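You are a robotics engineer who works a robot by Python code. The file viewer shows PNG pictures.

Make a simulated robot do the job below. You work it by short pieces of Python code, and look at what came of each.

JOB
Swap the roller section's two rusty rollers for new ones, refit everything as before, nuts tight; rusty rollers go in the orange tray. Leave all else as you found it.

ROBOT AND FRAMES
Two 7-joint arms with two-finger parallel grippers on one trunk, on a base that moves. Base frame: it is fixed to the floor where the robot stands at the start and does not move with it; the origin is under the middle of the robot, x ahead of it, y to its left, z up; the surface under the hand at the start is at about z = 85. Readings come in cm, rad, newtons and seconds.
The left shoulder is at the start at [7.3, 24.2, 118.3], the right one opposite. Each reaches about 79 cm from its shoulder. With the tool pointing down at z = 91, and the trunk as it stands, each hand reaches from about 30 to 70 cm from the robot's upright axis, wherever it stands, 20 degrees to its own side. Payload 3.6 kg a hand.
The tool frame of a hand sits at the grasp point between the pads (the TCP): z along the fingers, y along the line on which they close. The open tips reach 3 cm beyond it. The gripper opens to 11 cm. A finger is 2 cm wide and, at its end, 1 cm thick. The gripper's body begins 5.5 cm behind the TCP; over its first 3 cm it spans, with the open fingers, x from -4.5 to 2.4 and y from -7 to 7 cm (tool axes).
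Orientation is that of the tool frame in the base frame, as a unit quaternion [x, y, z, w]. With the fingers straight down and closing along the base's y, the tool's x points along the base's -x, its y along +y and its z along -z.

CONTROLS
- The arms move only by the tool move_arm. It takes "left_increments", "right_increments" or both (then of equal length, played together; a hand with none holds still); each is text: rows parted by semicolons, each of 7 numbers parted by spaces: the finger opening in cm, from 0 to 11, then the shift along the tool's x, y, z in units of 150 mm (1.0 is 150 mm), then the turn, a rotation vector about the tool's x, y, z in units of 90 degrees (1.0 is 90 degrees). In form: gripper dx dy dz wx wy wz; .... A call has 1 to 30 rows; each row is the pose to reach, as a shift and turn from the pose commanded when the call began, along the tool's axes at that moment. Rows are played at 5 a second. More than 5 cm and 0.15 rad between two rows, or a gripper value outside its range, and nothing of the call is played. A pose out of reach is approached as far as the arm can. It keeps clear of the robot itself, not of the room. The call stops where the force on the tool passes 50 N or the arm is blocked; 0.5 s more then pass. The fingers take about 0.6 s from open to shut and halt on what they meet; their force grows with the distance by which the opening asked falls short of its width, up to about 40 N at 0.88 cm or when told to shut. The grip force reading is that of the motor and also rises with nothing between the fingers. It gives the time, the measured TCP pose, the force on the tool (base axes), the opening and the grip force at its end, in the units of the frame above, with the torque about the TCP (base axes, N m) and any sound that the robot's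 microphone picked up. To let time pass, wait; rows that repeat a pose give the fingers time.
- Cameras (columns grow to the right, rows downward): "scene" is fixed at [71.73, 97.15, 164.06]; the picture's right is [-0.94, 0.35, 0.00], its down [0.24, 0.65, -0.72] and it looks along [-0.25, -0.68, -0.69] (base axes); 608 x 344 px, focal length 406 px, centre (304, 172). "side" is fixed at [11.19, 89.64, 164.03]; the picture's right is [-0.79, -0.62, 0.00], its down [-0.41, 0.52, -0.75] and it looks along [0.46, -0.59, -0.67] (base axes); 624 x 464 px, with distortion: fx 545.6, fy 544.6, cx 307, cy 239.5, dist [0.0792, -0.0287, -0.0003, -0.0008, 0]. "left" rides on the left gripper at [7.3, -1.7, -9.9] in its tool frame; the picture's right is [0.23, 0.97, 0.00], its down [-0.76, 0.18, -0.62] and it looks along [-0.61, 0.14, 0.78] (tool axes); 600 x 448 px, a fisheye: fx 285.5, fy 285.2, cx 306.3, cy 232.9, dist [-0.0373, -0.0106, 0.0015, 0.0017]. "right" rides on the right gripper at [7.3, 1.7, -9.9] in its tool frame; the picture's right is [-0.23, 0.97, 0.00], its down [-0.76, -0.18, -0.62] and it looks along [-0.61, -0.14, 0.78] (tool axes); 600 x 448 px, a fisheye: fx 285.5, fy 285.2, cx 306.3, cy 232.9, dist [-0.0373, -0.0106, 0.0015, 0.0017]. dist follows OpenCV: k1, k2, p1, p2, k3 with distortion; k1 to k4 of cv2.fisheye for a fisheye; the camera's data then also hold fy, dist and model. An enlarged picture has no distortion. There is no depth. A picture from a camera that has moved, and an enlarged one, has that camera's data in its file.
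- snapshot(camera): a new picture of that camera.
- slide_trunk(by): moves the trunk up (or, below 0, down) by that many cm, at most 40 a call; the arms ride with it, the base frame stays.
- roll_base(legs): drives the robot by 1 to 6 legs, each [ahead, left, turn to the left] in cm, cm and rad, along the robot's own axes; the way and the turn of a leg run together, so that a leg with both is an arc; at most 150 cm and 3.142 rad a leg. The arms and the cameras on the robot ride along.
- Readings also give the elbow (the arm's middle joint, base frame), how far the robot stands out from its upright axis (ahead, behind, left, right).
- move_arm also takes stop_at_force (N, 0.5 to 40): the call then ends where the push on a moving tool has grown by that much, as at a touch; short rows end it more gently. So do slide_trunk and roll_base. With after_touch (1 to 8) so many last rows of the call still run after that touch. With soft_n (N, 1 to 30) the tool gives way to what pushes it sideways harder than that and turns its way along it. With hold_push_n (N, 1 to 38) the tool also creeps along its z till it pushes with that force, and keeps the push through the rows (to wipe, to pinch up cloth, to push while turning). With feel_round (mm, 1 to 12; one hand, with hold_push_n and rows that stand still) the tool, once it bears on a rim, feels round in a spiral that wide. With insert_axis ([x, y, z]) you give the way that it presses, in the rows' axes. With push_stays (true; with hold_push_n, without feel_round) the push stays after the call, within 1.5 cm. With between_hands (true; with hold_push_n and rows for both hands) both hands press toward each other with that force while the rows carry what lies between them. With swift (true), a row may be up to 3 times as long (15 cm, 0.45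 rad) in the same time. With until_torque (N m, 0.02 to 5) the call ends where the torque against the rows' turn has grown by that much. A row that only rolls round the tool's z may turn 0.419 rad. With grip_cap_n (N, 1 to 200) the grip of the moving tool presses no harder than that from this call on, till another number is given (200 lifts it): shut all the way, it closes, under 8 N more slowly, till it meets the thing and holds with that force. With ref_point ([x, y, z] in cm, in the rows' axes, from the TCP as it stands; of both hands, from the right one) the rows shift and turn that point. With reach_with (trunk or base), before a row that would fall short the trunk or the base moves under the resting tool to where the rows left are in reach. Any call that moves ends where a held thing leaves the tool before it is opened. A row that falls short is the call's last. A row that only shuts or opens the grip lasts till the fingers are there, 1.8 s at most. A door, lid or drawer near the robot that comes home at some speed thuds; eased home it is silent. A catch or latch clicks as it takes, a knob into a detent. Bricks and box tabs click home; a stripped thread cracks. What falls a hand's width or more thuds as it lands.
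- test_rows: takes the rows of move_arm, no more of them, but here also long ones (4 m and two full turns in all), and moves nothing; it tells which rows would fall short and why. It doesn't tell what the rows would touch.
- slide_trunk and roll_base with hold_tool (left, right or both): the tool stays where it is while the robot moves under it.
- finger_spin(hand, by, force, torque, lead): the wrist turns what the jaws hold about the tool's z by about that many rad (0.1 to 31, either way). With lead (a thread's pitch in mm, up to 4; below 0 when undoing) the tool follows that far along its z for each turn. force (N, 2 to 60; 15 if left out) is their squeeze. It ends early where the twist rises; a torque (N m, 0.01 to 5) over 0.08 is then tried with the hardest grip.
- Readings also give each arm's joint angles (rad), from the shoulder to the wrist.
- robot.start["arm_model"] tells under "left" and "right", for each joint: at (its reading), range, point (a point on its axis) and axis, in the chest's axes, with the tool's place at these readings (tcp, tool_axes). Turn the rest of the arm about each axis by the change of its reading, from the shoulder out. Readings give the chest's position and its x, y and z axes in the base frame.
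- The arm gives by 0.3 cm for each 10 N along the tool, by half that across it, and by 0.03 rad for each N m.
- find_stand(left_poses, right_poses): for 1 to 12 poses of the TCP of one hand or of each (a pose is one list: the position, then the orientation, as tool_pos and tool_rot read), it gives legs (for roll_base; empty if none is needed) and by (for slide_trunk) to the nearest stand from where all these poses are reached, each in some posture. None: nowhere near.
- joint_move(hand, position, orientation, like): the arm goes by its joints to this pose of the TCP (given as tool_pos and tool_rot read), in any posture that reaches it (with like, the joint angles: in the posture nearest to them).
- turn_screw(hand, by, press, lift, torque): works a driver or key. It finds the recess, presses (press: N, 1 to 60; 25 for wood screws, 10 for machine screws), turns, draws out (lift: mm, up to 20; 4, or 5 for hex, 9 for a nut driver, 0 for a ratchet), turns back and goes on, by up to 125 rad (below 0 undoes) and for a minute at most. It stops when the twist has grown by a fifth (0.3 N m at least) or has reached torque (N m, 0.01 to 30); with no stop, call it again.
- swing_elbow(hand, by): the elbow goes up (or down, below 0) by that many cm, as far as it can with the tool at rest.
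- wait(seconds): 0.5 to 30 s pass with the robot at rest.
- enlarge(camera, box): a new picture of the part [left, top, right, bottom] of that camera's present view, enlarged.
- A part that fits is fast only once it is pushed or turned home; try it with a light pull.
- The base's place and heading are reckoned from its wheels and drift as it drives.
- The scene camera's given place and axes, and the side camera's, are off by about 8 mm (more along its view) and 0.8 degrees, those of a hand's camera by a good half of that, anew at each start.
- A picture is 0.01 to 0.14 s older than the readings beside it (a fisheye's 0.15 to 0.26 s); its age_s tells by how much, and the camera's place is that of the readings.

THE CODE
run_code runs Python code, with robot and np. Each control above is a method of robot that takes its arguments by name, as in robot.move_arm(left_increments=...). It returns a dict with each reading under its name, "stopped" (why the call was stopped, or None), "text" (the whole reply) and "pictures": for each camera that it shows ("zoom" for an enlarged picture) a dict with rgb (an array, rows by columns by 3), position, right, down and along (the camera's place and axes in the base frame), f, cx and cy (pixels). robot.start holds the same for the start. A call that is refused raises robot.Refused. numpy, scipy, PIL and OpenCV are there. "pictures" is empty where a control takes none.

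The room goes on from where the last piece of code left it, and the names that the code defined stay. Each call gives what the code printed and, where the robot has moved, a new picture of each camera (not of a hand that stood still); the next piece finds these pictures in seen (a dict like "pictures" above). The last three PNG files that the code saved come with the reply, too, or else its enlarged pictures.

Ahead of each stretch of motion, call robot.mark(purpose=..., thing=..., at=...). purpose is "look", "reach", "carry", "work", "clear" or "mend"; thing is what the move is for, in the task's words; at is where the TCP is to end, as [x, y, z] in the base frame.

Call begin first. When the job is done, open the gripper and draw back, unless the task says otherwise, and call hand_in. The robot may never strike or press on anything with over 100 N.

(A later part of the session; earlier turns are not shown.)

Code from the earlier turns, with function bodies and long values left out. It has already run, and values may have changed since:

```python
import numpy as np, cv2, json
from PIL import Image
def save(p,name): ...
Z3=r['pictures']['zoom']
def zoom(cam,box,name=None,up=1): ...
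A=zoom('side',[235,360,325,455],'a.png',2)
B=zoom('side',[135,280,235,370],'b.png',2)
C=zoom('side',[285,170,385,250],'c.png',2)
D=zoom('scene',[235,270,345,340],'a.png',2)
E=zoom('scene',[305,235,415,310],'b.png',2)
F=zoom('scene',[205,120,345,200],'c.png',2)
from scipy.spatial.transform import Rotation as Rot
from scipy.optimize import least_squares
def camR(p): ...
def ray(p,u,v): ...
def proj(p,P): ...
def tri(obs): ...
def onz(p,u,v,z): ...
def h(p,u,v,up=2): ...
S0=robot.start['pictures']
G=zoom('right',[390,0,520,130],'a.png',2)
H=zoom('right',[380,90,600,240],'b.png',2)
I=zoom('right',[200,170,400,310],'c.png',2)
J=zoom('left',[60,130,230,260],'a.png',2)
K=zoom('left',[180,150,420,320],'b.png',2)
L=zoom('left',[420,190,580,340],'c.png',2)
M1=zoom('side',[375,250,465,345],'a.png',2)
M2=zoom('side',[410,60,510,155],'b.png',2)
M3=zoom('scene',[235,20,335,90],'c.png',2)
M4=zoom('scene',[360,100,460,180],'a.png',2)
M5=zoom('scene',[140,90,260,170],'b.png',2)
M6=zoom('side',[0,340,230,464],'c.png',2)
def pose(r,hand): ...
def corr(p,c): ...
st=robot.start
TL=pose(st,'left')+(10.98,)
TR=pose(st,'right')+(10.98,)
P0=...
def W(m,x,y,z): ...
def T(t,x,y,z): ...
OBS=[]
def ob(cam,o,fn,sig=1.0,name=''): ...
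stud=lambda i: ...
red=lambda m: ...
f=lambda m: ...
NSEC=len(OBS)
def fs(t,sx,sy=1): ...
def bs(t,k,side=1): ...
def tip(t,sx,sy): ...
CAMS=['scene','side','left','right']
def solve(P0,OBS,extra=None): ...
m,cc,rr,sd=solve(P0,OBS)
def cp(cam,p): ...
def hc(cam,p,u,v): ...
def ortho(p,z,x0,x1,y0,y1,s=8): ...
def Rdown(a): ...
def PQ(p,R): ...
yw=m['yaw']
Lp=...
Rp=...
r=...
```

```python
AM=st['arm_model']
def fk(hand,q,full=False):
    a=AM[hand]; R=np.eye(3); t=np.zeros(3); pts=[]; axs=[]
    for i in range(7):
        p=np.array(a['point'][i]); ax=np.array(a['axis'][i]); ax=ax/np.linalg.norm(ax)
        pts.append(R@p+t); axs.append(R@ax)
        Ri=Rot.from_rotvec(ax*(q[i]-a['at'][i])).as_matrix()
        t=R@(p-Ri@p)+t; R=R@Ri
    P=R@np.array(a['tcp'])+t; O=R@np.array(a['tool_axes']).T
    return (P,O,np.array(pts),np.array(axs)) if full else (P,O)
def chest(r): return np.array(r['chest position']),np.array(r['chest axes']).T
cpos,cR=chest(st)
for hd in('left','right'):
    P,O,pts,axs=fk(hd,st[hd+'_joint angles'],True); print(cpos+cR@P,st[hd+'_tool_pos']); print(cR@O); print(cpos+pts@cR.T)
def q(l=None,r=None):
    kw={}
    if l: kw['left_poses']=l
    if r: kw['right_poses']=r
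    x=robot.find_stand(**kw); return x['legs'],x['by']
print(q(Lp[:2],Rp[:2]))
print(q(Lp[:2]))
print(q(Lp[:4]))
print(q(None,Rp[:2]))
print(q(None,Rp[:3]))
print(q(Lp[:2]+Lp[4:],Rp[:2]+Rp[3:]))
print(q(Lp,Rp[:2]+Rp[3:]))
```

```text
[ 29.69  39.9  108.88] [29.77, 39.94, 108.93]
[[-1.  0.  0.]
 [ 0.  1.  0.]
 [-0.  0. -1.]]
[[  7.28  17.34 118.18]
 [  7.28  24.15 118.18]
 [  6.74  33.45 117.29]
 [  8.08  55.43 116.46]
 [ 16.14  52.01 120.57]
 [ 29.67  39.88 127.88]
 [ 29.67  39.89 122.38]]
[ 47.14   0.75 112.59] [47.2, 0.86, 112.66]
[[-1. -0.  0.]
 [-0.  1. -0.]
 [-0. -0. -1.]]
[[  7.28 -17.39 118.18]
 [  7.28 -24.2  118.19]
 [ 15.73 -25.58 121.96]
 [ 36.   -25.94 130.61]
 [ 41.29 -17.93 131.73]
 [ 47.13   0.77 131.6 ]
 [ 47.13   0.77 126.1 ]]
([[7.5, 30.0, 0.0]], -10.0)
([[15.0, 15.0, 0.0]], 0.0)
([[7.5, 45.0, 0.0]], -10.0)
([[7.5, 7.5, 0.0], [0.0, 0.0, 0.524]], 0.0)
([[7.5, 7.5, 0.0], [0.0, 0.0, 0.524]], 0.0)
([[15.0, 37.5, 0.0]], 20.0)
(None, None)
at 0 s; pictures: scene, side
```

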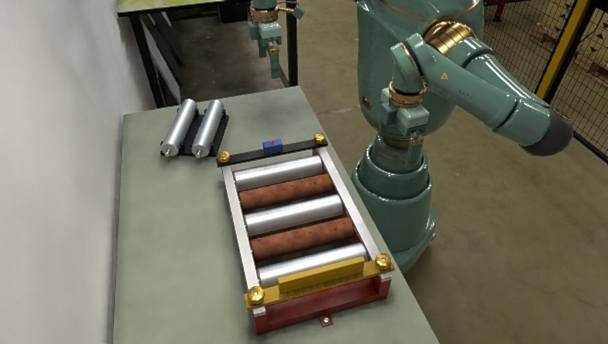

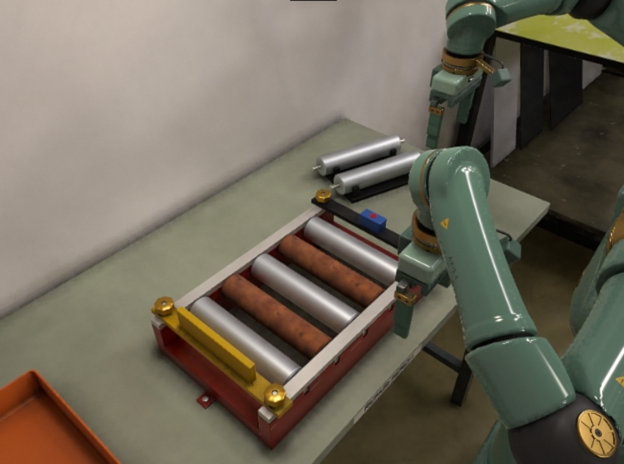

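```python
print('wall',onz(*hc('left',L,262,0),0),onz(*hc('left',L,125,195),0),onz(*hc('right',G,1050,0),0),onz(*hc('right',G,915,287),0),onz(cp('left',S0['left']),515,17,0))
def rowof(P0_,R0,P,R,g):
    d=R0.T@(np.array(P)-P0_)/15; w=Rot.from_matrix(R0.T@R).as_rotvec()/(np.pi/2)
    return '%.3f %.5f %.5f %.5f %.5f %.5f %.5f'%(g,*d,*w)
def test(hand,poses,r0):
    P0_,R0=pose(r0,hand)
    s=';'.join(rowof(P0_,R0,P,R,8) for P,R in poses)
    return robot.test_rows(**{hand+'_increments':s})
# virtual stand: robot axis at (u,v)=(-d,vb), facing along u
def V(u,v,z,d=45,vb=0): return np.array([u+d,v-vb,z])
r=test('left',[(V(-12.87,20.47,105),Rdown(0)),(V(-12.87,20.47,97.8),Rdown(0)),(V(-14,30,88.2),Rdown(0)),(V(12.87,20.47,105),Rdown(0)),(V(12.87,20.47,97.8),Rdown(0)),(V(0,20.47,104),Rdown(0)),(V(10,30,90),Rdown(0)),(V(-12.87,3.75,102),Rdown(-np.pi/2)),(V(-12.87,3.75,95.6),Rdown(-np.pi/2)),(V(0,35,88.2),Rdown(0)),(V(0,7.5,93),Rdown(0)),(V(0,-7.5,93),Rdown(0)),(V(0,-7.5,104),Rdown(0)),(V(3,55,100),Rdown(0)),(V(3,55,89.5),Rdown(0))],st)
print(r['text'])
r=test('right',[(V(-12.87,-20.47,105),Rdown(0)),(V(-12.87,-20.47,97.8),Rdown(0)),(V(-10,-43,88.2),Rdown(0)),(V(12.87,-20.47,97.8),Rdown(0)),(V(-3,-36,89.2),Rdown(0)),(V(12.87,-3.75,102),Rdown(np.pi/2)),(V(12.87,-3.75,95.6),Rdown(np.pi/2)),(V(7,-28,88.2),Rdown(0)),(V(14.93,-43.9,90),Rdown(np.pi/2-.36)),(V(0,7.5,104),Rdown(0)),(V(0,7.5,93),Rdown(0)),(V(23.3,-47,90),Rdown(np.pi/2-.36))],st)
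print(r['text'])
```

```text
wall [ 34.2  123.59   0.  ] [ 61.53 121.88   0.  ] [  5.46 125.42   0.  ] [ 19.46 124.92   0.  ] [-34.68 126.78   0.  ]
left hand would fall short: row 4, 5, 8, 9, 10, 11, 12, 13, 14 (row 4: joint 1, 2 at its end (1 is at the shoulder); short by 1.4 cm and 0.0 rad; another posture of the arm reaches the last pose; with reach_with the robot looks for a place from which the rows are in reach)
right hand would fall short: row 6, 7, 8, 9, 10, 12 (row 6: joint 7 at its end (1 is at the shoulder); short by 26.4 cm and 1.082 rad; the last pose is in reach with the trunk moved by -15.0 cm; with reach_with the robot looks for a place from which the rows are in reach)
at 0 s; pictures: scene, side
```

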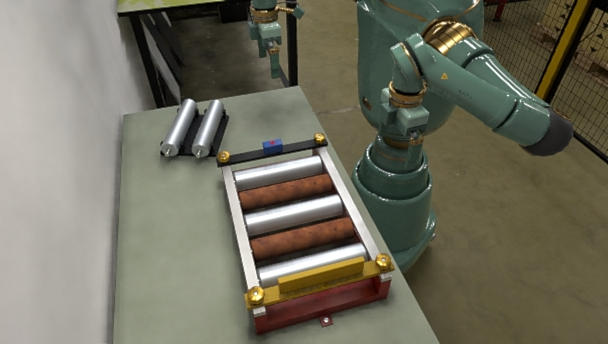

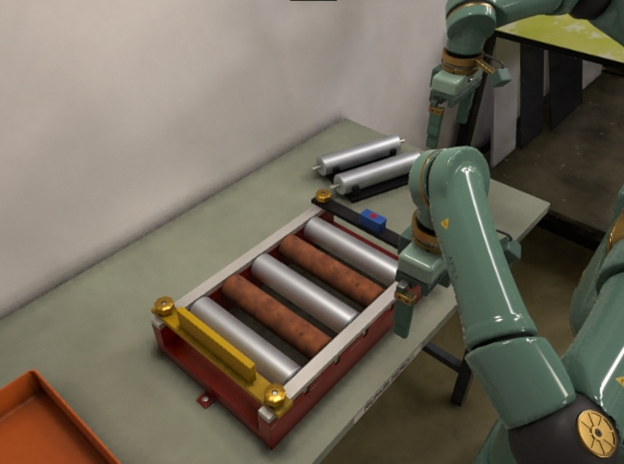

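```python
RNG={hd:np.array(AM[hd]['range']) for hd in AM}
def ik(hand,P,R,q0,cpos=cpos,cR=cR,w=0.0,qref=None,it=60,lim=True):
    Pc=cR.T@(np.array(P)-cpos); Rc=cR.T@R; qq=np.array(q0,float); lo,hi=RNG[hand].T
    for i in range(it):
        p,O,pts,axs=fk(hand,qq,True)
        e=np.r_[(Pc-p)/30,Rot.from_matrix(Rc@O.T).as_rotvec()]
        Jm=np.r_[np.cross(axs,p-pts).T/30,axs.T]
        Jp=Jm.T@np.linalg.inv(Jm@Jm.T+1e-4*np.eye(6))
        dq=Jp@e
        if w and i<it-8:
            g=-0.02*(1/(hi-qq+.05)**2-1/(qq-lo+.05)**2) if qref is None else (qref-qq)*.3
            dq+=(np.eye(7)-Jp@Jm)@np.clip(g*w,-.2,.2)
        n=np.abs(dq).max()
        if n>.3: dq*=.3/n
        qq=qq+dq
        if lim: qq=np.clip(qq,lo,hi)
        if not w and np.linalg.norm(e)<1e-4: break
    p,O,pts,axs=fk(hand,qq,True)
    err=np.linalg.norm(np.r_[(Pc-p)/30,Rot.from_matrix(Rc@O.T).as_rotvec()])
    return qq,err,cpos+cR@pts[3]
def margin(hand,qq): lo,hi=RNG[hand].T; return float(np.minimum(qq-lo,hi-qq).min())
rng=np.random.default_rng(0)
def sols(hand,P,R,n=40,**kw):
    out=[]; lo,hi=RNG[hand].T
    for i in range(n):
        qq,err,el=ik(hand,P,R,rng.uniform(lo,hi),w=3,it=90,**kw)
        if err<2e-3 and not any(np.abs(qq-o[0]).max()<.5 for o in out): out.append((qq,el))
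    return out
for name,P,a in (('near stud',V(-12.87,20.47,97.8),0),('far stud',V(12.87,20.47,97.8),0),('strip',V(-12.87,3.75,95.6),-np.pi/2),('roller',V(0,-7.5,93),0),('tray',V(3,55,89.5),0)):
    print(name)
    for qq,el in sols('left',P,Rdown(a)): print('   ',qq,el,round(margin('left',qq),2))
```

```text
near stud
    [ 1.82  0.99 -1.74  2.48 -2.15  1.78 -2.21] [ 26.64  48.75 119.7 ] 0.04
    [-0.61  2.47  0.6   2.48  1.98 -1.03  1.72] [ 26.54  42.38 134.88] 0.04
    [ 1.7   1.   -1.61  2.48  2.12 -1.88  2.08] [ 26.54  48.86 117.66] 0.04
far stud
    [ 1.59  0.56 -1.39  1.34  2.11 -2.02  1.44] [ 35.09  38.24 115.  ] 0.75
    [ 1.86  0.55 -1.85  1.34 -1.92  1.68 -2.89] [ 35.24  37.97 121.23] 0.11
strip
    [ 1.64  0.35 -1.63  2.21 -2.28  1.88  2.83] [ 37.46  32.19 115.57] 0.17
    [ 1.68  0.35 -1.66  2.21  2.05 -1.83  0.86] [ 37.55  32.11 116.61] 0.31
    [ 2.75 -0.37 -2.55  2.21 -0.19  0.34  2.27] [ 24.08  11.37 141.34] 0.01
    [ 1.19  0.29 -1.22  2.21  2.35 -2.66  1.3 ] [ 34.27  30.41 103.54] 0.2
roller
    [ 1.55 -0.02 -1.56  1.4   2.01 -1.89  2.03] [ 37.96  20.57 112.9 ] 0.38
    [ 1.76 -0.05 -1.82  1.4  -1.96  1.59 -2.18] [ 38.32  19.87 118.66] 0.35
tray
    [ 1.26  1.22 -1.24  1.26 -2.2   1.71  2.64] [ 19.53  52.55 113.11] 0.37
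    [1.4  0.04 1.44 1.26 1.28 1.95 1.24] [ 36.87  28.28 108.7 ] 0.44
    [-0.89  2.45 -0.16  1.26 -0.5   0.87  2.44] [ 29.21  44.37 127.78] 0.11
    [-1.05  2.03  0.63  1.26  2.3  -1.25  0.31] [ 22.38  51.41 121.48] 0.1
    [ 1.37  0.04  1.4   1.26 -0.53 -1.99 -0.6 ] [ 36.62  28.39 108.  ] 0.45
    [ 0.99  1.16 -0.82  1.26  1.89 -1.87  0.59] [ 19.26  51.95 110.07] 0.97
at 0 s; pictures: none, as the robot has not moved
```

```python
for q4 in (0.035,0.2,0.4,0.6,2.3,2.513):
    qq=np.array(st['right_joint angles']); qq[3]=q4; p,O,pts,axs=fk('right',qq,True); print(q4,np.linalg.norm(pts[5]-pts[1]))
for name,P,a in (('near stud',V(-12.87,-20.47,97.8,47),0),('far stud',V(12.87,-20.47,97.8,47),0),('strip',V(12.87,-3.75,95.6,47),-np.pi/2),('roller',V(0,7.5,93,47),0),('new',V(14.9,-43.9,90.5,47),np.pi/2-.36),('new',V(14.9,-43.9,90.5,47),-np.pi/2-.36)):
    print(name,a)
    for qq,el in sols('right',P,Rdown(a),n=30):
        if qq[2]<0 and qq[0]>0: print('   ',qq,el,round(margin('right',qq),2))
N1=zoom('scene',[330,0,560,280],'a.png',2)
N2=zoom('side',[470,170,624,464],'b.png',2)
```

```text
0.035 60.09724350580023
0.2 60.287956137324315
0.4 59.97026075852868
0.6 59.05432485855112
2.3 29.921772965750225
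2.513 24.21183179173717
near stud 0
    [ 1.69  0.98 -1.6   2.41  2.12 -1.88  2.02] [ 27.02 -48.53 117.55] 0.11
    [ 1.84  0.97 -1.76  2.4  -2.13  1.76 -2.26] [ 27.14 -48.36 120.08] 0.11
far stud 0
    [ 1.58  0.5  -1.35  1.21  2.08 -2.04  1.38] [ 35.87 -36.53 114.65] 0.78
    [ 1.84  0.49 -1.84  1.21 -1.91  1.69 -2.97] [ 36.03 -36.37 120.91] 0.04
strip -1.5707963267948966
    [ 1.74  0.05 -1.76  0.9  -1.97  1.72 -1.26] [ 38.6  -23.04 118.18] 0.46
    [ 1.21 -0.27 -0.31  0.9   2.24  2.6  -2.19] [ 34.7  -15.15 105.99] 0.14
roller 0
    [ 1.53 -0.04 -1.53  1.31  1.99 -1.91  1.96] [ 37.81 -19.95 112.5 ] 0.36
    [ 1.75 -0.07 -1.82  1.31 -1.94  1.59 -2.26] [ 38.24 -19.31 118.49] 0.34
new 1.2107963267948967
    [ 1.6   0.65 -1.68  0.65 -1.98  1.65  1.43] [ 33.57 -40.88 114.65] 0.62
    [ 1.57  0.66 -1.6   0.65  2.1  -1.69 -0.7 ] [ 33.47 -40.93 114.18] 0.62
new -1.9307963267948964
    [ 1.61  0.65 -1.7   0.65 -1.96  1.65 -1.71] [ 33.61 -40.86 114.77] 0.62
at 0 s; pictures: a.png, b.png
```

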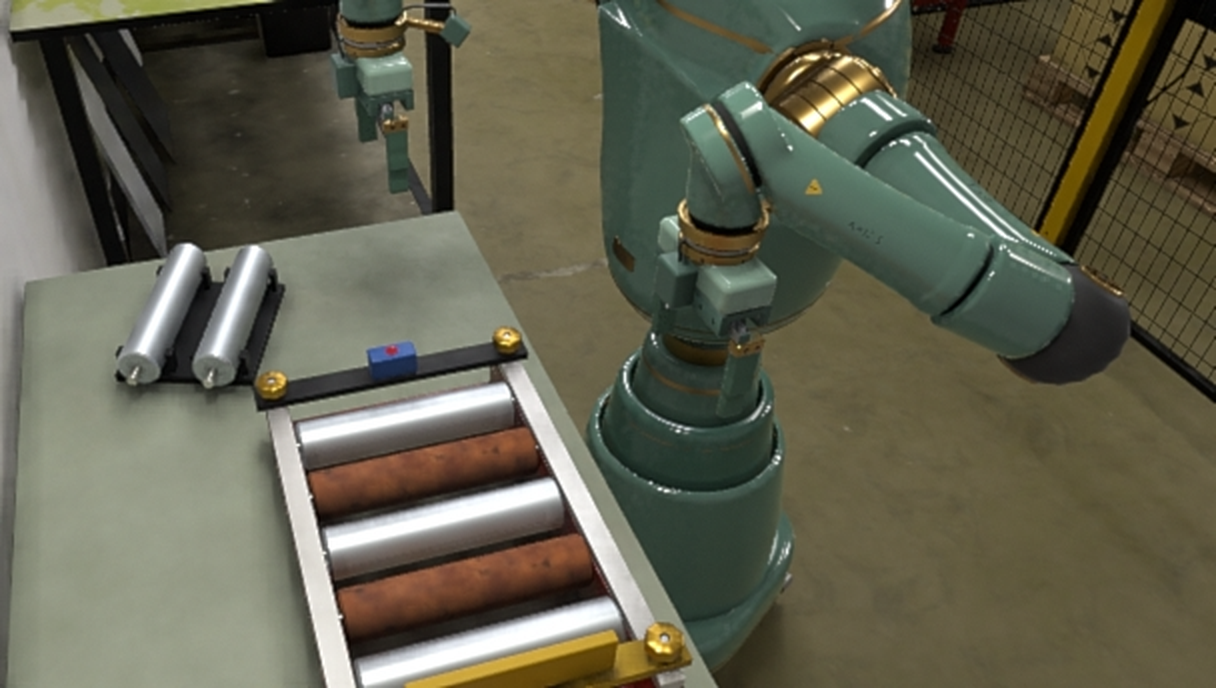

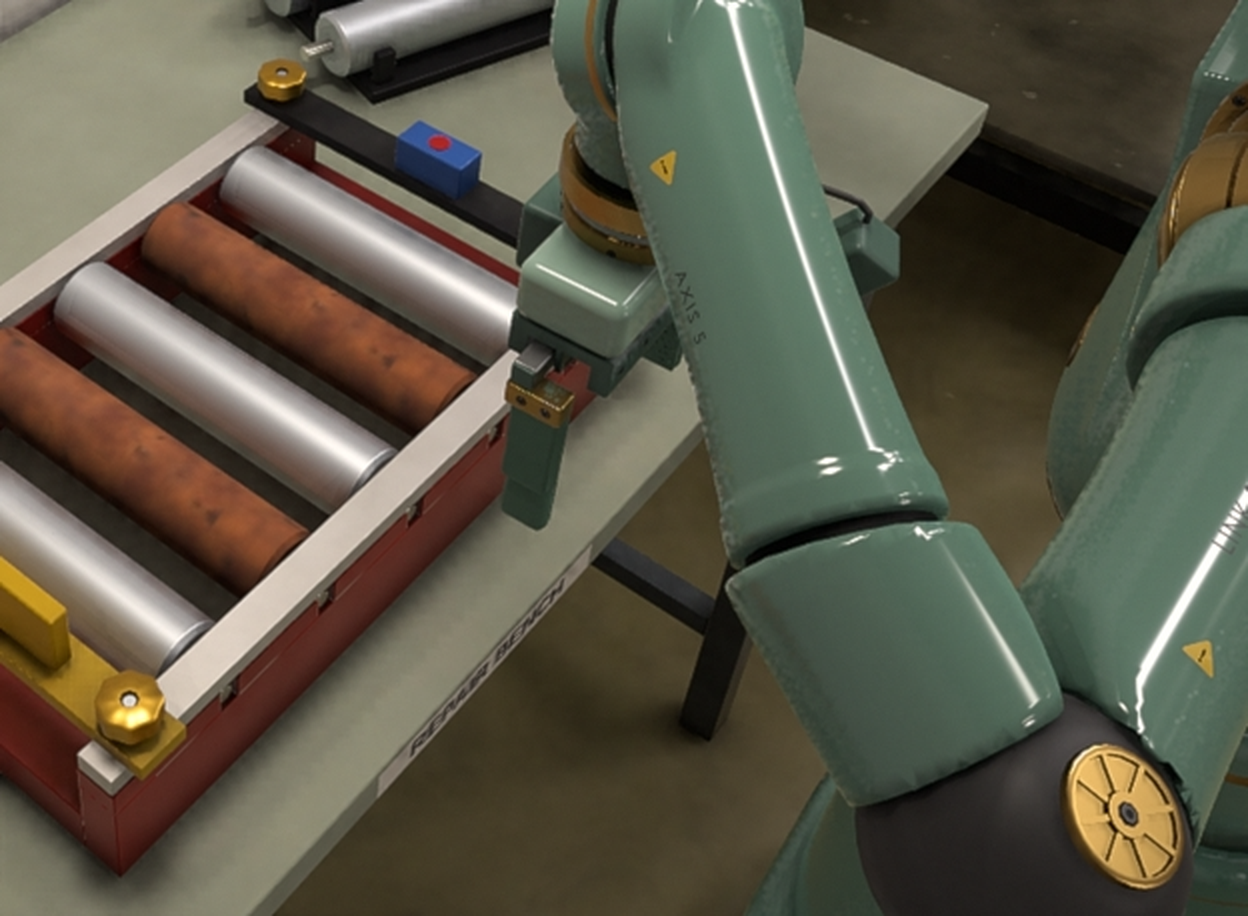

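```python
from scipy.spatial.transform import Slerp
from scipy.ndimage import gaussian_filter1d
o,d=ray(*hc('scene',N1,602,200)); n=np.array([-d[1],d[0]]); n/=np.linalg.norm(n); print('belly radius',abs(n@o[:2]))
LAST=st; LOG=[]
def upd(r,show=True):
    global LAST
    if 'left_tool_pos' in r: LAST=r; LOG.append(r)
    if show: print(r['text'])
    return r
tgt=W(m,-46,0,0)[:2]; x,y,th=st['robot x, y, heading']
dd=Rot.from_euler('z',-th).as_matrix()[:2,:2]@(tgt-[x,y]); w=m['yaw']-th
Vm=np.array([[np.sin(w)/w,-(1-np.cos(w))/w],[(1-np.cos(w))/w,np.sin(w)/w]]); leg=np.linalg.solve(Vm,dd)
print(tgt,leg,w)
Rz=Rot.from_euler('z',w).as_matrix()
end=Rz@(np.array(st['left_tool_pos'])-[x,y,0])+[tgt[0],tgt[1],0]
robot.mark(purpose='reach',thing='roller section',at=[float(v) for v in end])
r=upd(robot.roll_base(legs=[[float(leg[0]),float(leg[1]),float(w)]]))
```

```text
belly radius 17.095056806374544
[ 7.22 40.53] [ 5.93 40.47] -0.052808359861036255
time: 3.2
left_tool_pos: [38.9, 79.43, 108.9]
left_tool_rot: [0.025, 1.0, -0.001, 0.0]
left_contact_force: [0.9, -0.2, 0.7]
left_moment: [0.01, -0.03, -0.01]
left_gripper_width: 10.98
left_finger_force: 0.1
left_joint angles: [-0.403, 1.457, 0.998, 2.334, 2.843, -2.555, 1.756]
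left_elbow: [17.96, 96.0, 116.75]
right_tool_pos: [54.3, 39.31, 112.65]
right_tool_rot: [0.025, 1.0, 0.0, -0.001]
right_contact_force: [0.6, 0.3, 0.4]
right_moment: [0.0, 0.04, 0.01]
right_gripper_width: 10.98
right_finger_force: 0.1
right_joint angles: [2.14, 0.147, -1.7, 1.443, -1.763, 1.902, -2.484]
right_elbow: [41.86, 13.09, 130.71]
trunk travel left (down, up): [-29.9, 46.4]
robot x, y, heading: [7.21, 40.67, -0.047]
stands out: [53.0, 28.5, 62.3, 32.1]
chest position: [12.63, 40.5, 118.65]
chest axes: [[0.9877, -0.0486, -0.1488], [0.049, 0.9988, -0.0007], [0.1487, -0.0066, 0.9889]]
at 3 s; pictures: scene, right, left, side
```

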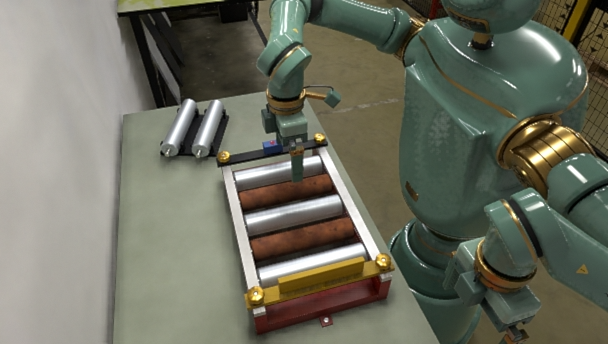

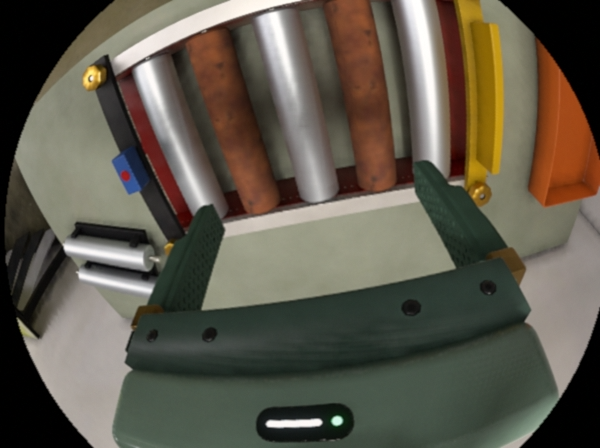

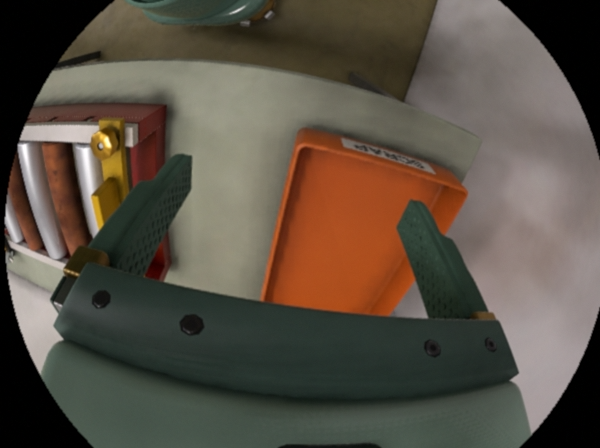

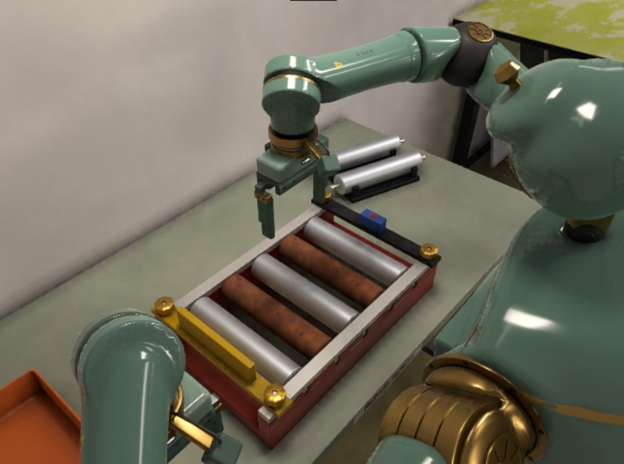

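```python
r1=LAST
O1=zoom('scene',[255,105,355,190],'a.png',2)
O2=zoom('side',[235,150,335,245],'b.png',2)
O3=zoom('side',[385,225,475,300],'c.png',2)
```

```text
at 3 s; pictures: a.png, b.png, c.png
```

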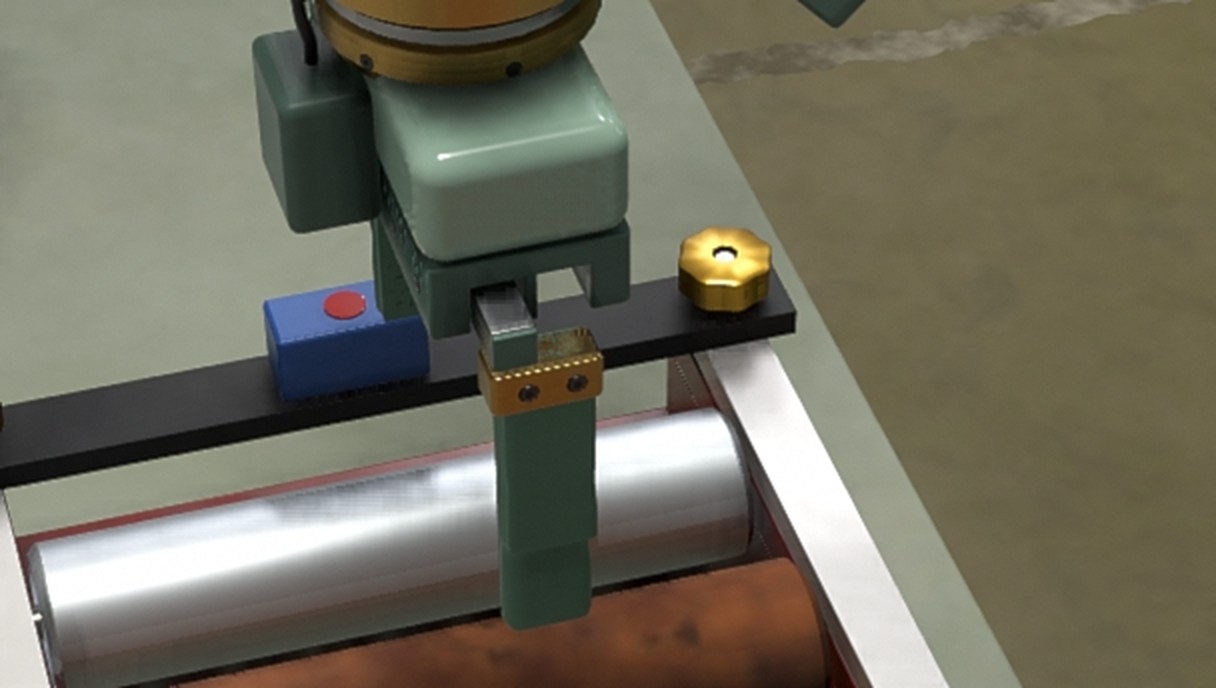

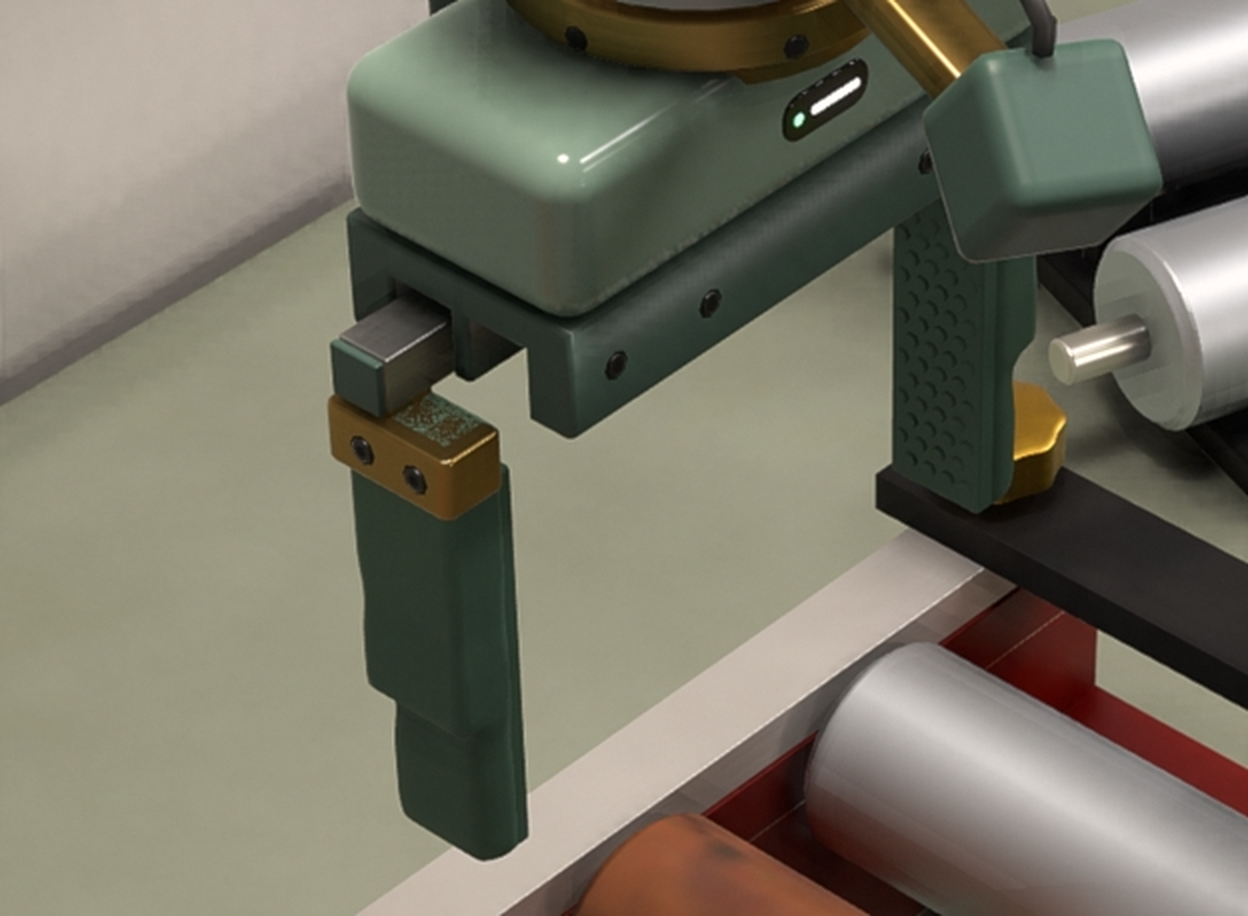

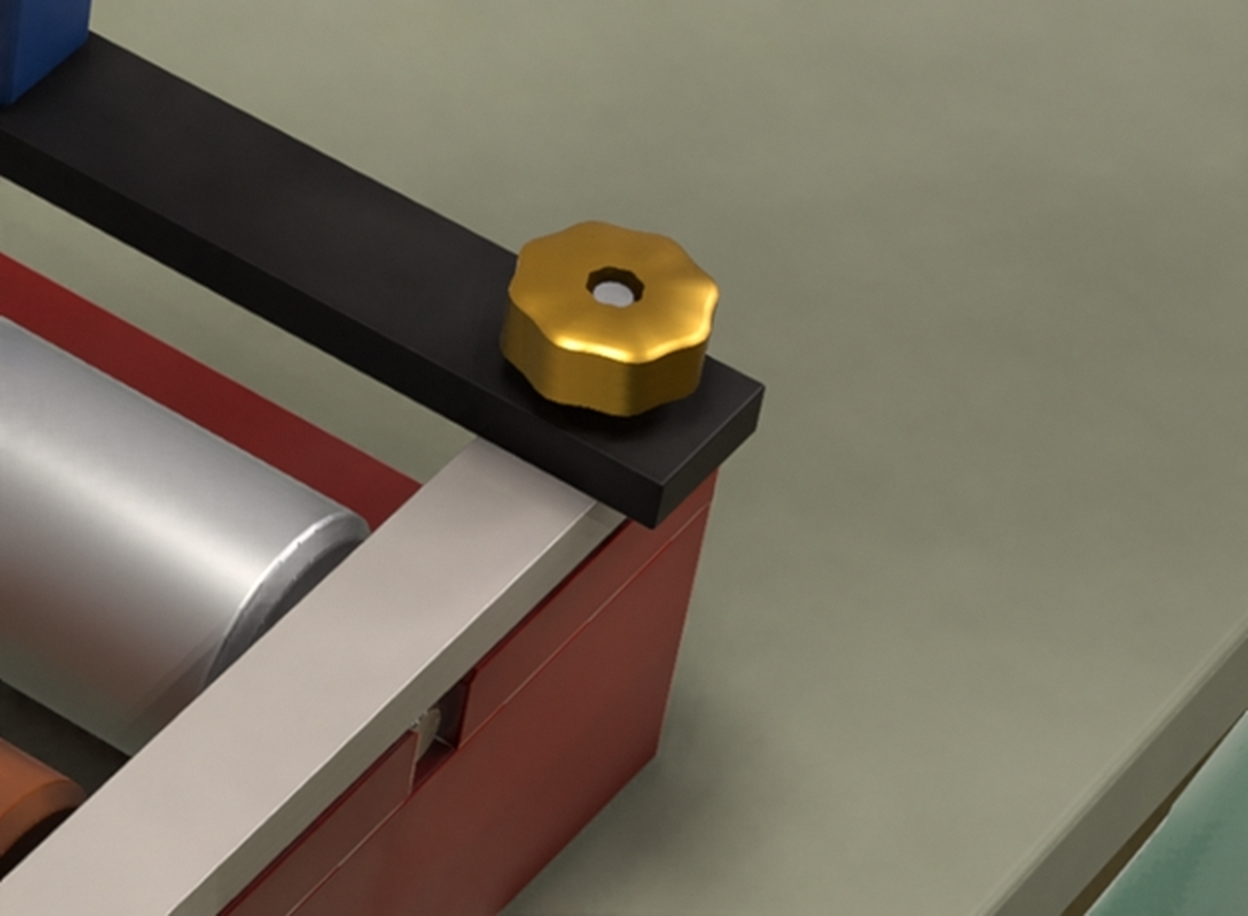

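```python
O4=zoom('left',[80,100,175,190],'a.png',2)
O5=zoom('right',[75,60,150,195],'b.png',2)
O6=zoom('right',[440,130,520,220],'c.png',2)
```

```text
at 3 s; pictures: a.png, b.png, c.png
```

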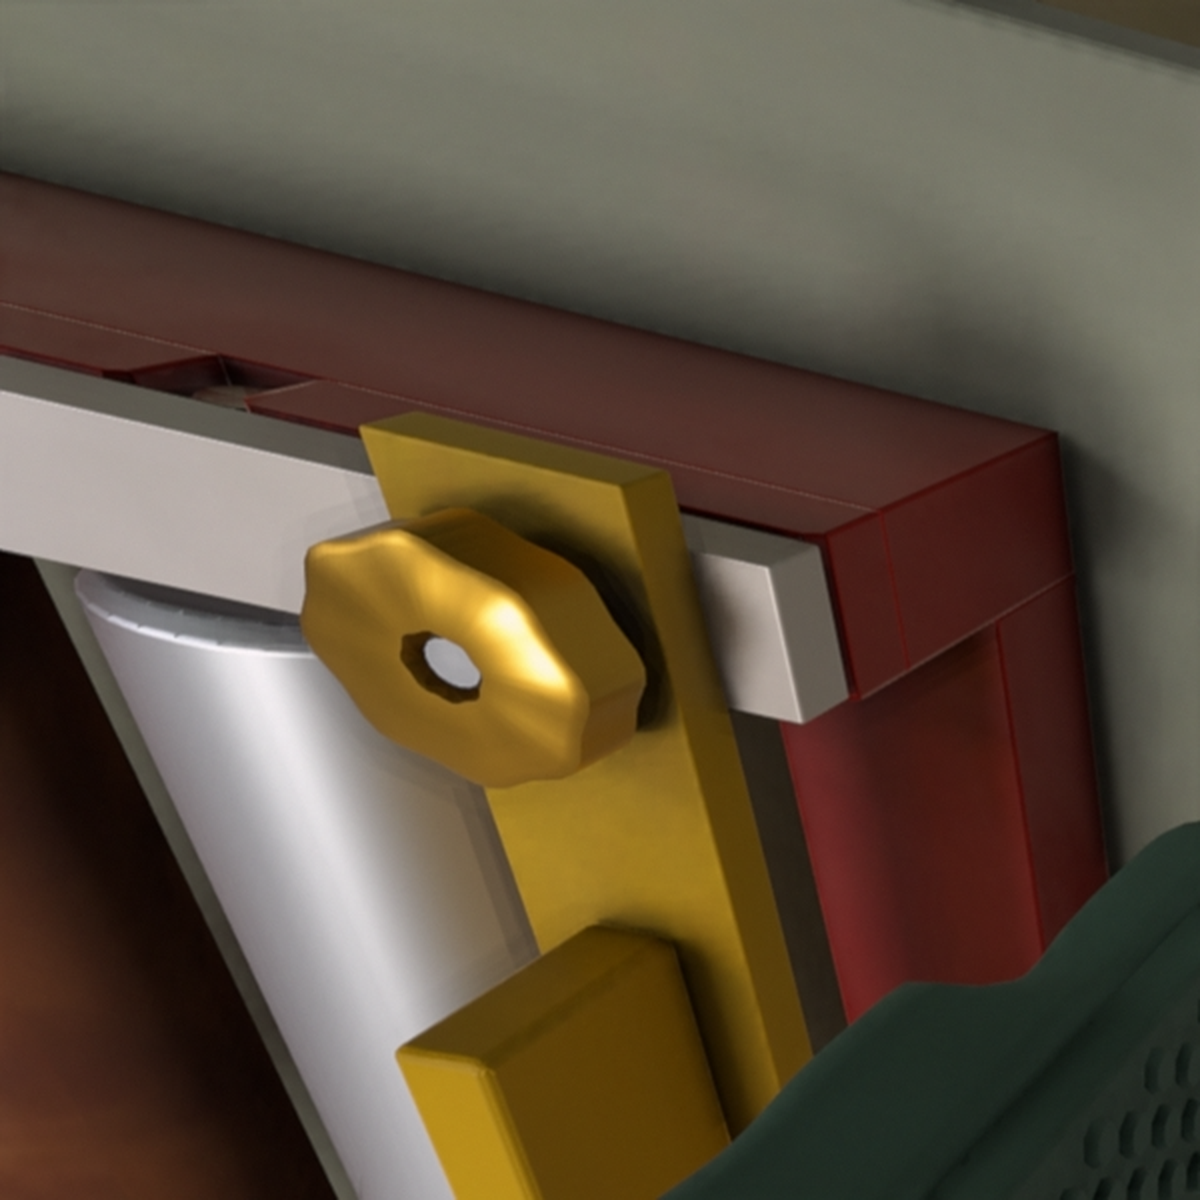

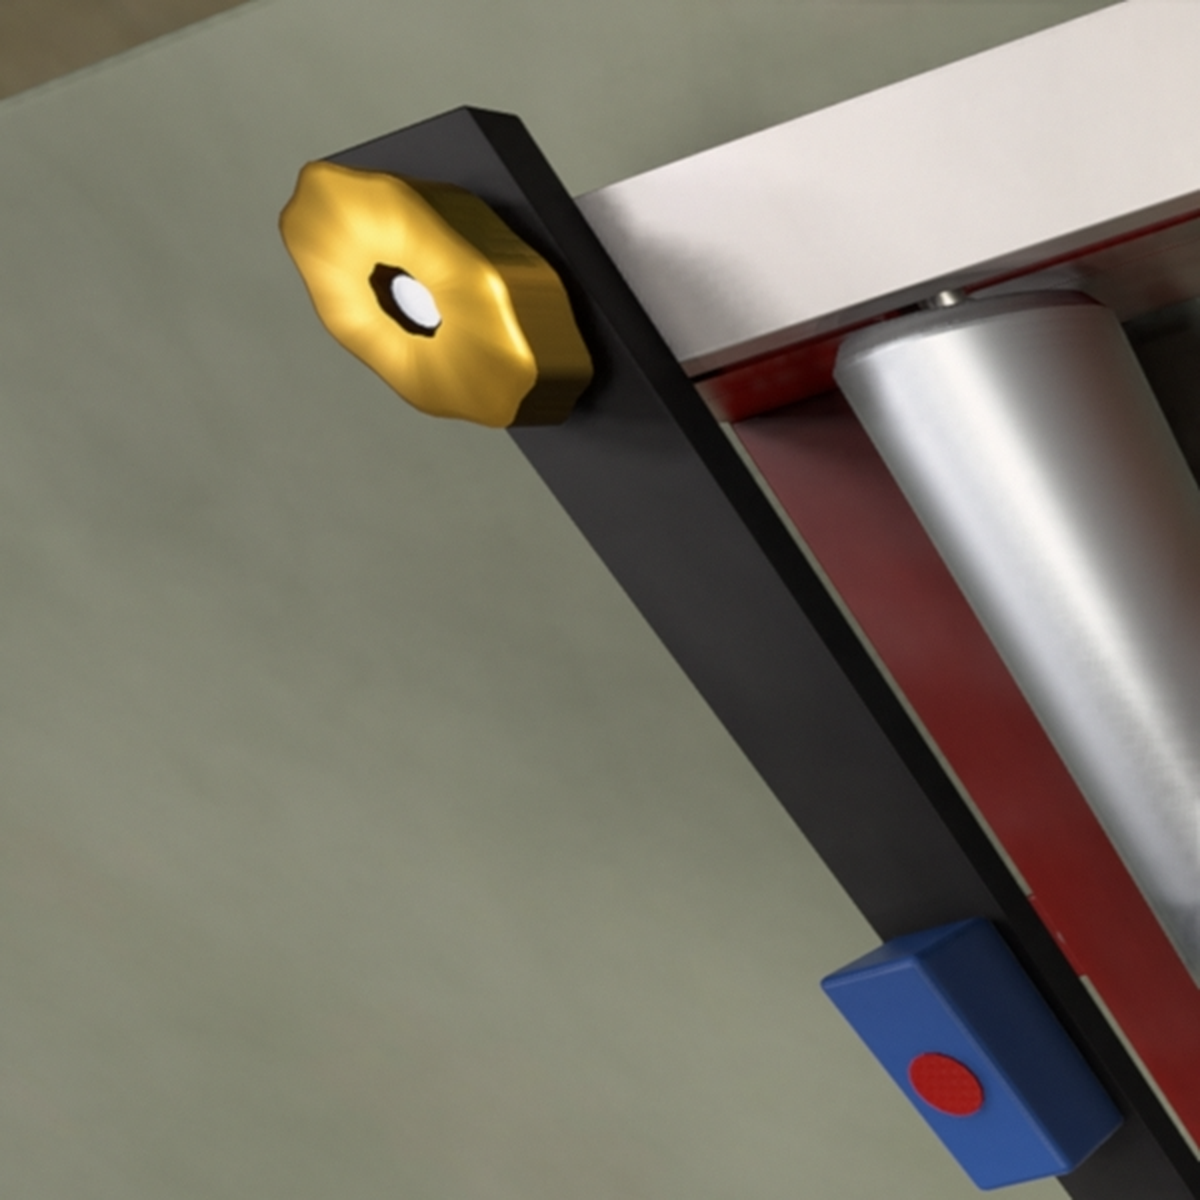

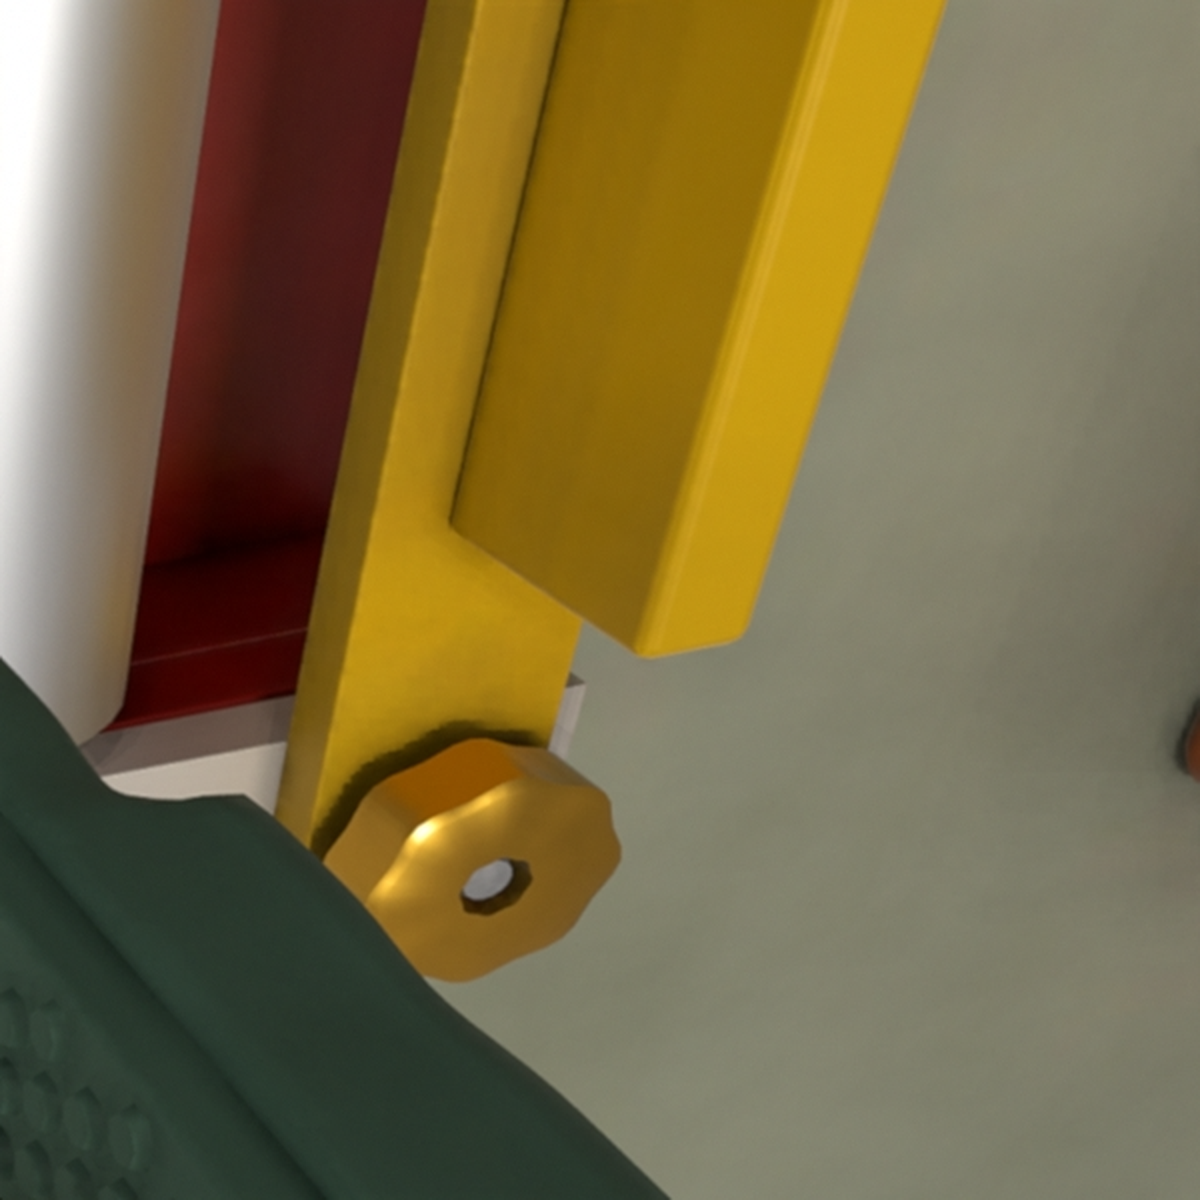

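```python
PIV=np.array([7.2,40.7,0])
def toold(m,P): return Rot.from_euler('z',m['dth']).as_matrix()@(P-PIV)+PIV+[m['dx'],m['dy'],0]
OLD=list(OBS); OBS=[]
for i,(cam,o,fn,sig,name) in enumerate(OLD):
    OBS.append((cam,o,(lambda m,fn=fn:toold(m,fn(m))) if i<NSEC else fn,sig,name))
def ob(cam,o,fn,sig=1.0,name=''):
    OBS.append((cam,o,(lambda m,fn=fn:toold(m,fn(m))) if cam in('scene','side') else fn,sig,name))
def tl(r,hd): return pose(r,hd)+(r[hd+'_gripper_width'],)
TR1=tl(r1,'right')
ob('scene',h(O1,528,392),fs(TR1,-1));ob('scene',h(O1,577,383),fs(TR1,1))
ob('side',h(O2,362,450),fs(TR1,-1));ob('side',h(O2,414,480),fs(TR1,1))
ob('side',h(O2,616,364),bs(TR1,2));ob('side',h(O2,710,303),bs(TR1,1))
ob('side',h(O3,614,295),stud(4))
ob('side',h(O3,663,486),lambda m:W(m,-m['bx'],-m['sy']+m['bw'],m['zb']))
ob('side',h(O3,766,388),lambda m:W(m,-m['bx'],-m['sy']-m['bw'],m['zb']))
ob('side',h(O3,654,528),lambda m:W(m,-m['bx'],-m['sy']+m['bw'],m['zst']))
ob('side',h(O3,657,755),lambda m:W(m,-m['fx'],-m['fy'],m['zt']))
ob('left',h(O4,453,663),stud(1),2)
ob('left',h(O4,359,428),lambda m:W(m,-m['bx'],m['sy']-m['bw'],m['zy']),2)
ob('left',h(O4,621,487),lambda m:W(m,-m['bx'],m['sy']+m['bw'],m['zy']),2)
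ob('left',h(O4,670,473),lambda m:W(m,-m['bx'],m['sy']+m['bw'],m['zst']),2)
ob('left',h(O4,1057,433),lambda m:W(m,-m['fx'],m['fy'],m['zt']),2)
ob('left',h(O4,769,566),lambda m:W(m,-m['sx']-m['stw'],m['sty'],m['zst']),2)
ob('left',h(O4,802,723),lambda m:W(m,-m['sx']+m['stw'],m['sty'],m['zst']),2)
ob('left',h(O4,820,546),lambda m:W(m,-m['sx']-m['stw'],m['sty'],m['zr']),2)
ob('right',h(O5,416,302),stud(4),2);ob('right',h(O5,946,1084),red,2)
ob('right',h(O5,466,106),lambda m:W(m,-m['bx'],-m['sy']+m['bw'],m['zb']),2)
ob('right',h(O5,519,116),lambda m:W(m,-m['bx'],-m['sy']+m['bw'],m['zst']),2)
ob('right',h(O6,488,879),stud(2),2)
ob('right',h(O6,585,684),lambda m:W(m,m['sx']-m['stw'],m['sty'],m['zst']),2)
P1=dict(m); P1.update(dx=0,dy=0,dth=0)
def refit():
    global m,cc,rr,sd
    m,cc,rr,sd=solve(P1,OBS)
    print({k:(round(float(v),3),round(float(sd[k]),3)) for k,v in m.items()})
    for c in CAMS: print(c,cc[c][:3],np.degrees(cc[c][3:]))
    print(np.sqrt((rr**2).mean())); print([(i,OBS[i][0],rr[i]) for i in range(len(OBS)) if np.abs(rr[i]).max()>1.5])
refit()
def cp(cam,p,old=False):
    q=corr(p,cc[cam])
    if cam in('scene','side') or old:
        Ri=Rot.from_euler('z',-m['dth']).as_matrix()
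        q['position']=Ri@(q['position']-PIV-[m['dx'],m['dy'],0])+PIV
        for k in('right','down','along'): q[k]=Ri@q[k]
    return q
def hc(cam,p,u,v,old=False): return h(cp(cam,p,old),u,v)
def UV(P):
    c,s=np.cos(m['yaw']),np.sin(m['yaw']); d=np.array(P)[:2]-[m['x0'],m['y0']]; return np.array([c*d[0]+s*d[1],-s*d[0]+c*d[1],P[2]])
def Wm(u,v,z): return W(m,u,v,z)
def onu(p,a,b,u):
    o,d=ray(p,a,b); o2=UV(o); d2=UV(o+d)-o2; return o2+d2*(u-o2[0])/d2[0]
def onv(p,a,b,v):
    o,d=ray(p,a,b); o2=UV(o); d2=UV(o+d)-o2; return o2+d2*(v-o2[1])/d2[1]
print('slot corners')
for a,b in ((145,317),(203,332),(461,397),(515,410),(754,468),(805,481),(1022,535)): print(onu(*hc('left',K,a,b,True),-m['fx']))
print(onu(*hc('side',A,857,358),-m['fx']),onu(*hc('side',A,910,303),-m['fx']),onu(*hc('side',A,853,312),-m['fx']),onu(*hc('side',A,913,252),-m['fx']))
print(onu(*hc('side',O3,412,794),-m['fx']),onu(*hc('side',O3,459,746),-m['fx']))
print('axle ends'); 
for a,b in ((165,350),(484,428),(776,496)): print(onu(*hc('left',K,a,b,True),-13.6))
print('nut hole centres',UV(tri([hc('side',A,573,315),hc('scene',E,825,224),hc('left',O4,441,667)])[0]),UV(tri([hc('side',O3,615,287),hc('right',O5,405,300),hc('scene',F,990,141)])[0]))
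```

```text
{'x0': (53.364, 0.032), 'y0': (38.352, 0.057), 'yaw': (-0.061, 0.002), 'zt': (84.918, 0.081), 'sx': (12.915, 0.017), 'sy': (20.499, 0.018), 'zs': (96.201, 0.071), 'fx': (14.1, 0.024), 'fy': (22.984, 0.026), 'stw': (1.076, 0.012), 'sty': (22.976, 0.024), 'zst': (93.593, 0.073), 'zr': (92.422, 0.082), 'bx': (14.972, 0.018), 'bw': (1.476, 0.012), 'zy': (94.543, 0.076), 'zb': (94.557, 0.072), 'finx': (8.45, 0.04), 'finw': (0.483, 0.049), 'zf': (98.464, 0.1), 'zred': (97.251, 0.077), 'lug': (24.237, 0.053), 'zlug': (85.624, 0.127), 'fa': (0.552, 0.012), 'fb': (1.659, 0.056), 'fc': (-4.823, 0.065), 's1': (2.528, 0.026), 's2': (4.602, 0.031), 'sxx': (2.325, 0.026), 'sxm': (2.3, 5.0), 'sz': (-6.366, 0.059), 'dx': (-0.154, 0.031), 'dy': (-0.538, 0.077), 'dth': (0.002, 0.002)}
scene [ 0.22  0.1  -0.79] [ 0.19 -0.82 -0.15]
side [-0.18  0.18 -1.89] [ 0.14 -0.27 -0.17]
left [ 0.25 -0.16  1.06] [0.01 0.25 0.05]
right [-0.37 -0.32 -0.44] [-0.06 -0.16  0.4 ]
0.6090349493970747
[(25, 'side', array([-0.47, -2.61])), (37, 'side', array([-1.62,  1.64])), (44, 'scene', array([-1.53,  0.14])), (53, 'left', array([ 0.64, -1.64])), (80, 'scene', array([0.66, 1.83])), (95, 'right', array([1.56, 0.43])), (124, 'right', array([ 2.3, -0.8]))]
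slot corners
[-14.1   -8.19  90.77]
[-14.1   -6.86  90.78]
[-14.1   -0.72  90.78]
[-14.1    0.62  90.75]
[-14.1    6.84  90.64]
[-14.1    8.23  90.65]
[-14.1   14.39  90.61]
[-14.1   15.62  90.76] [-14.1   14.36  90.85] [-14.1   15.7   92.15] [-14.1   14.29  92.2 ]
[-14.1  -14.4   90.82] [-14.1  -15.67  90.87]
axle ends
[-13.6   -7.59  91.15]
[-13.6   -0.01  91.1 ]
[-13.6    7.6   90.89]
nut hole centres [-12.91  20.52  96.38] [-12.9  -20.51  96.33]
at 3 s; pictures: none, as the robot has not moved
```

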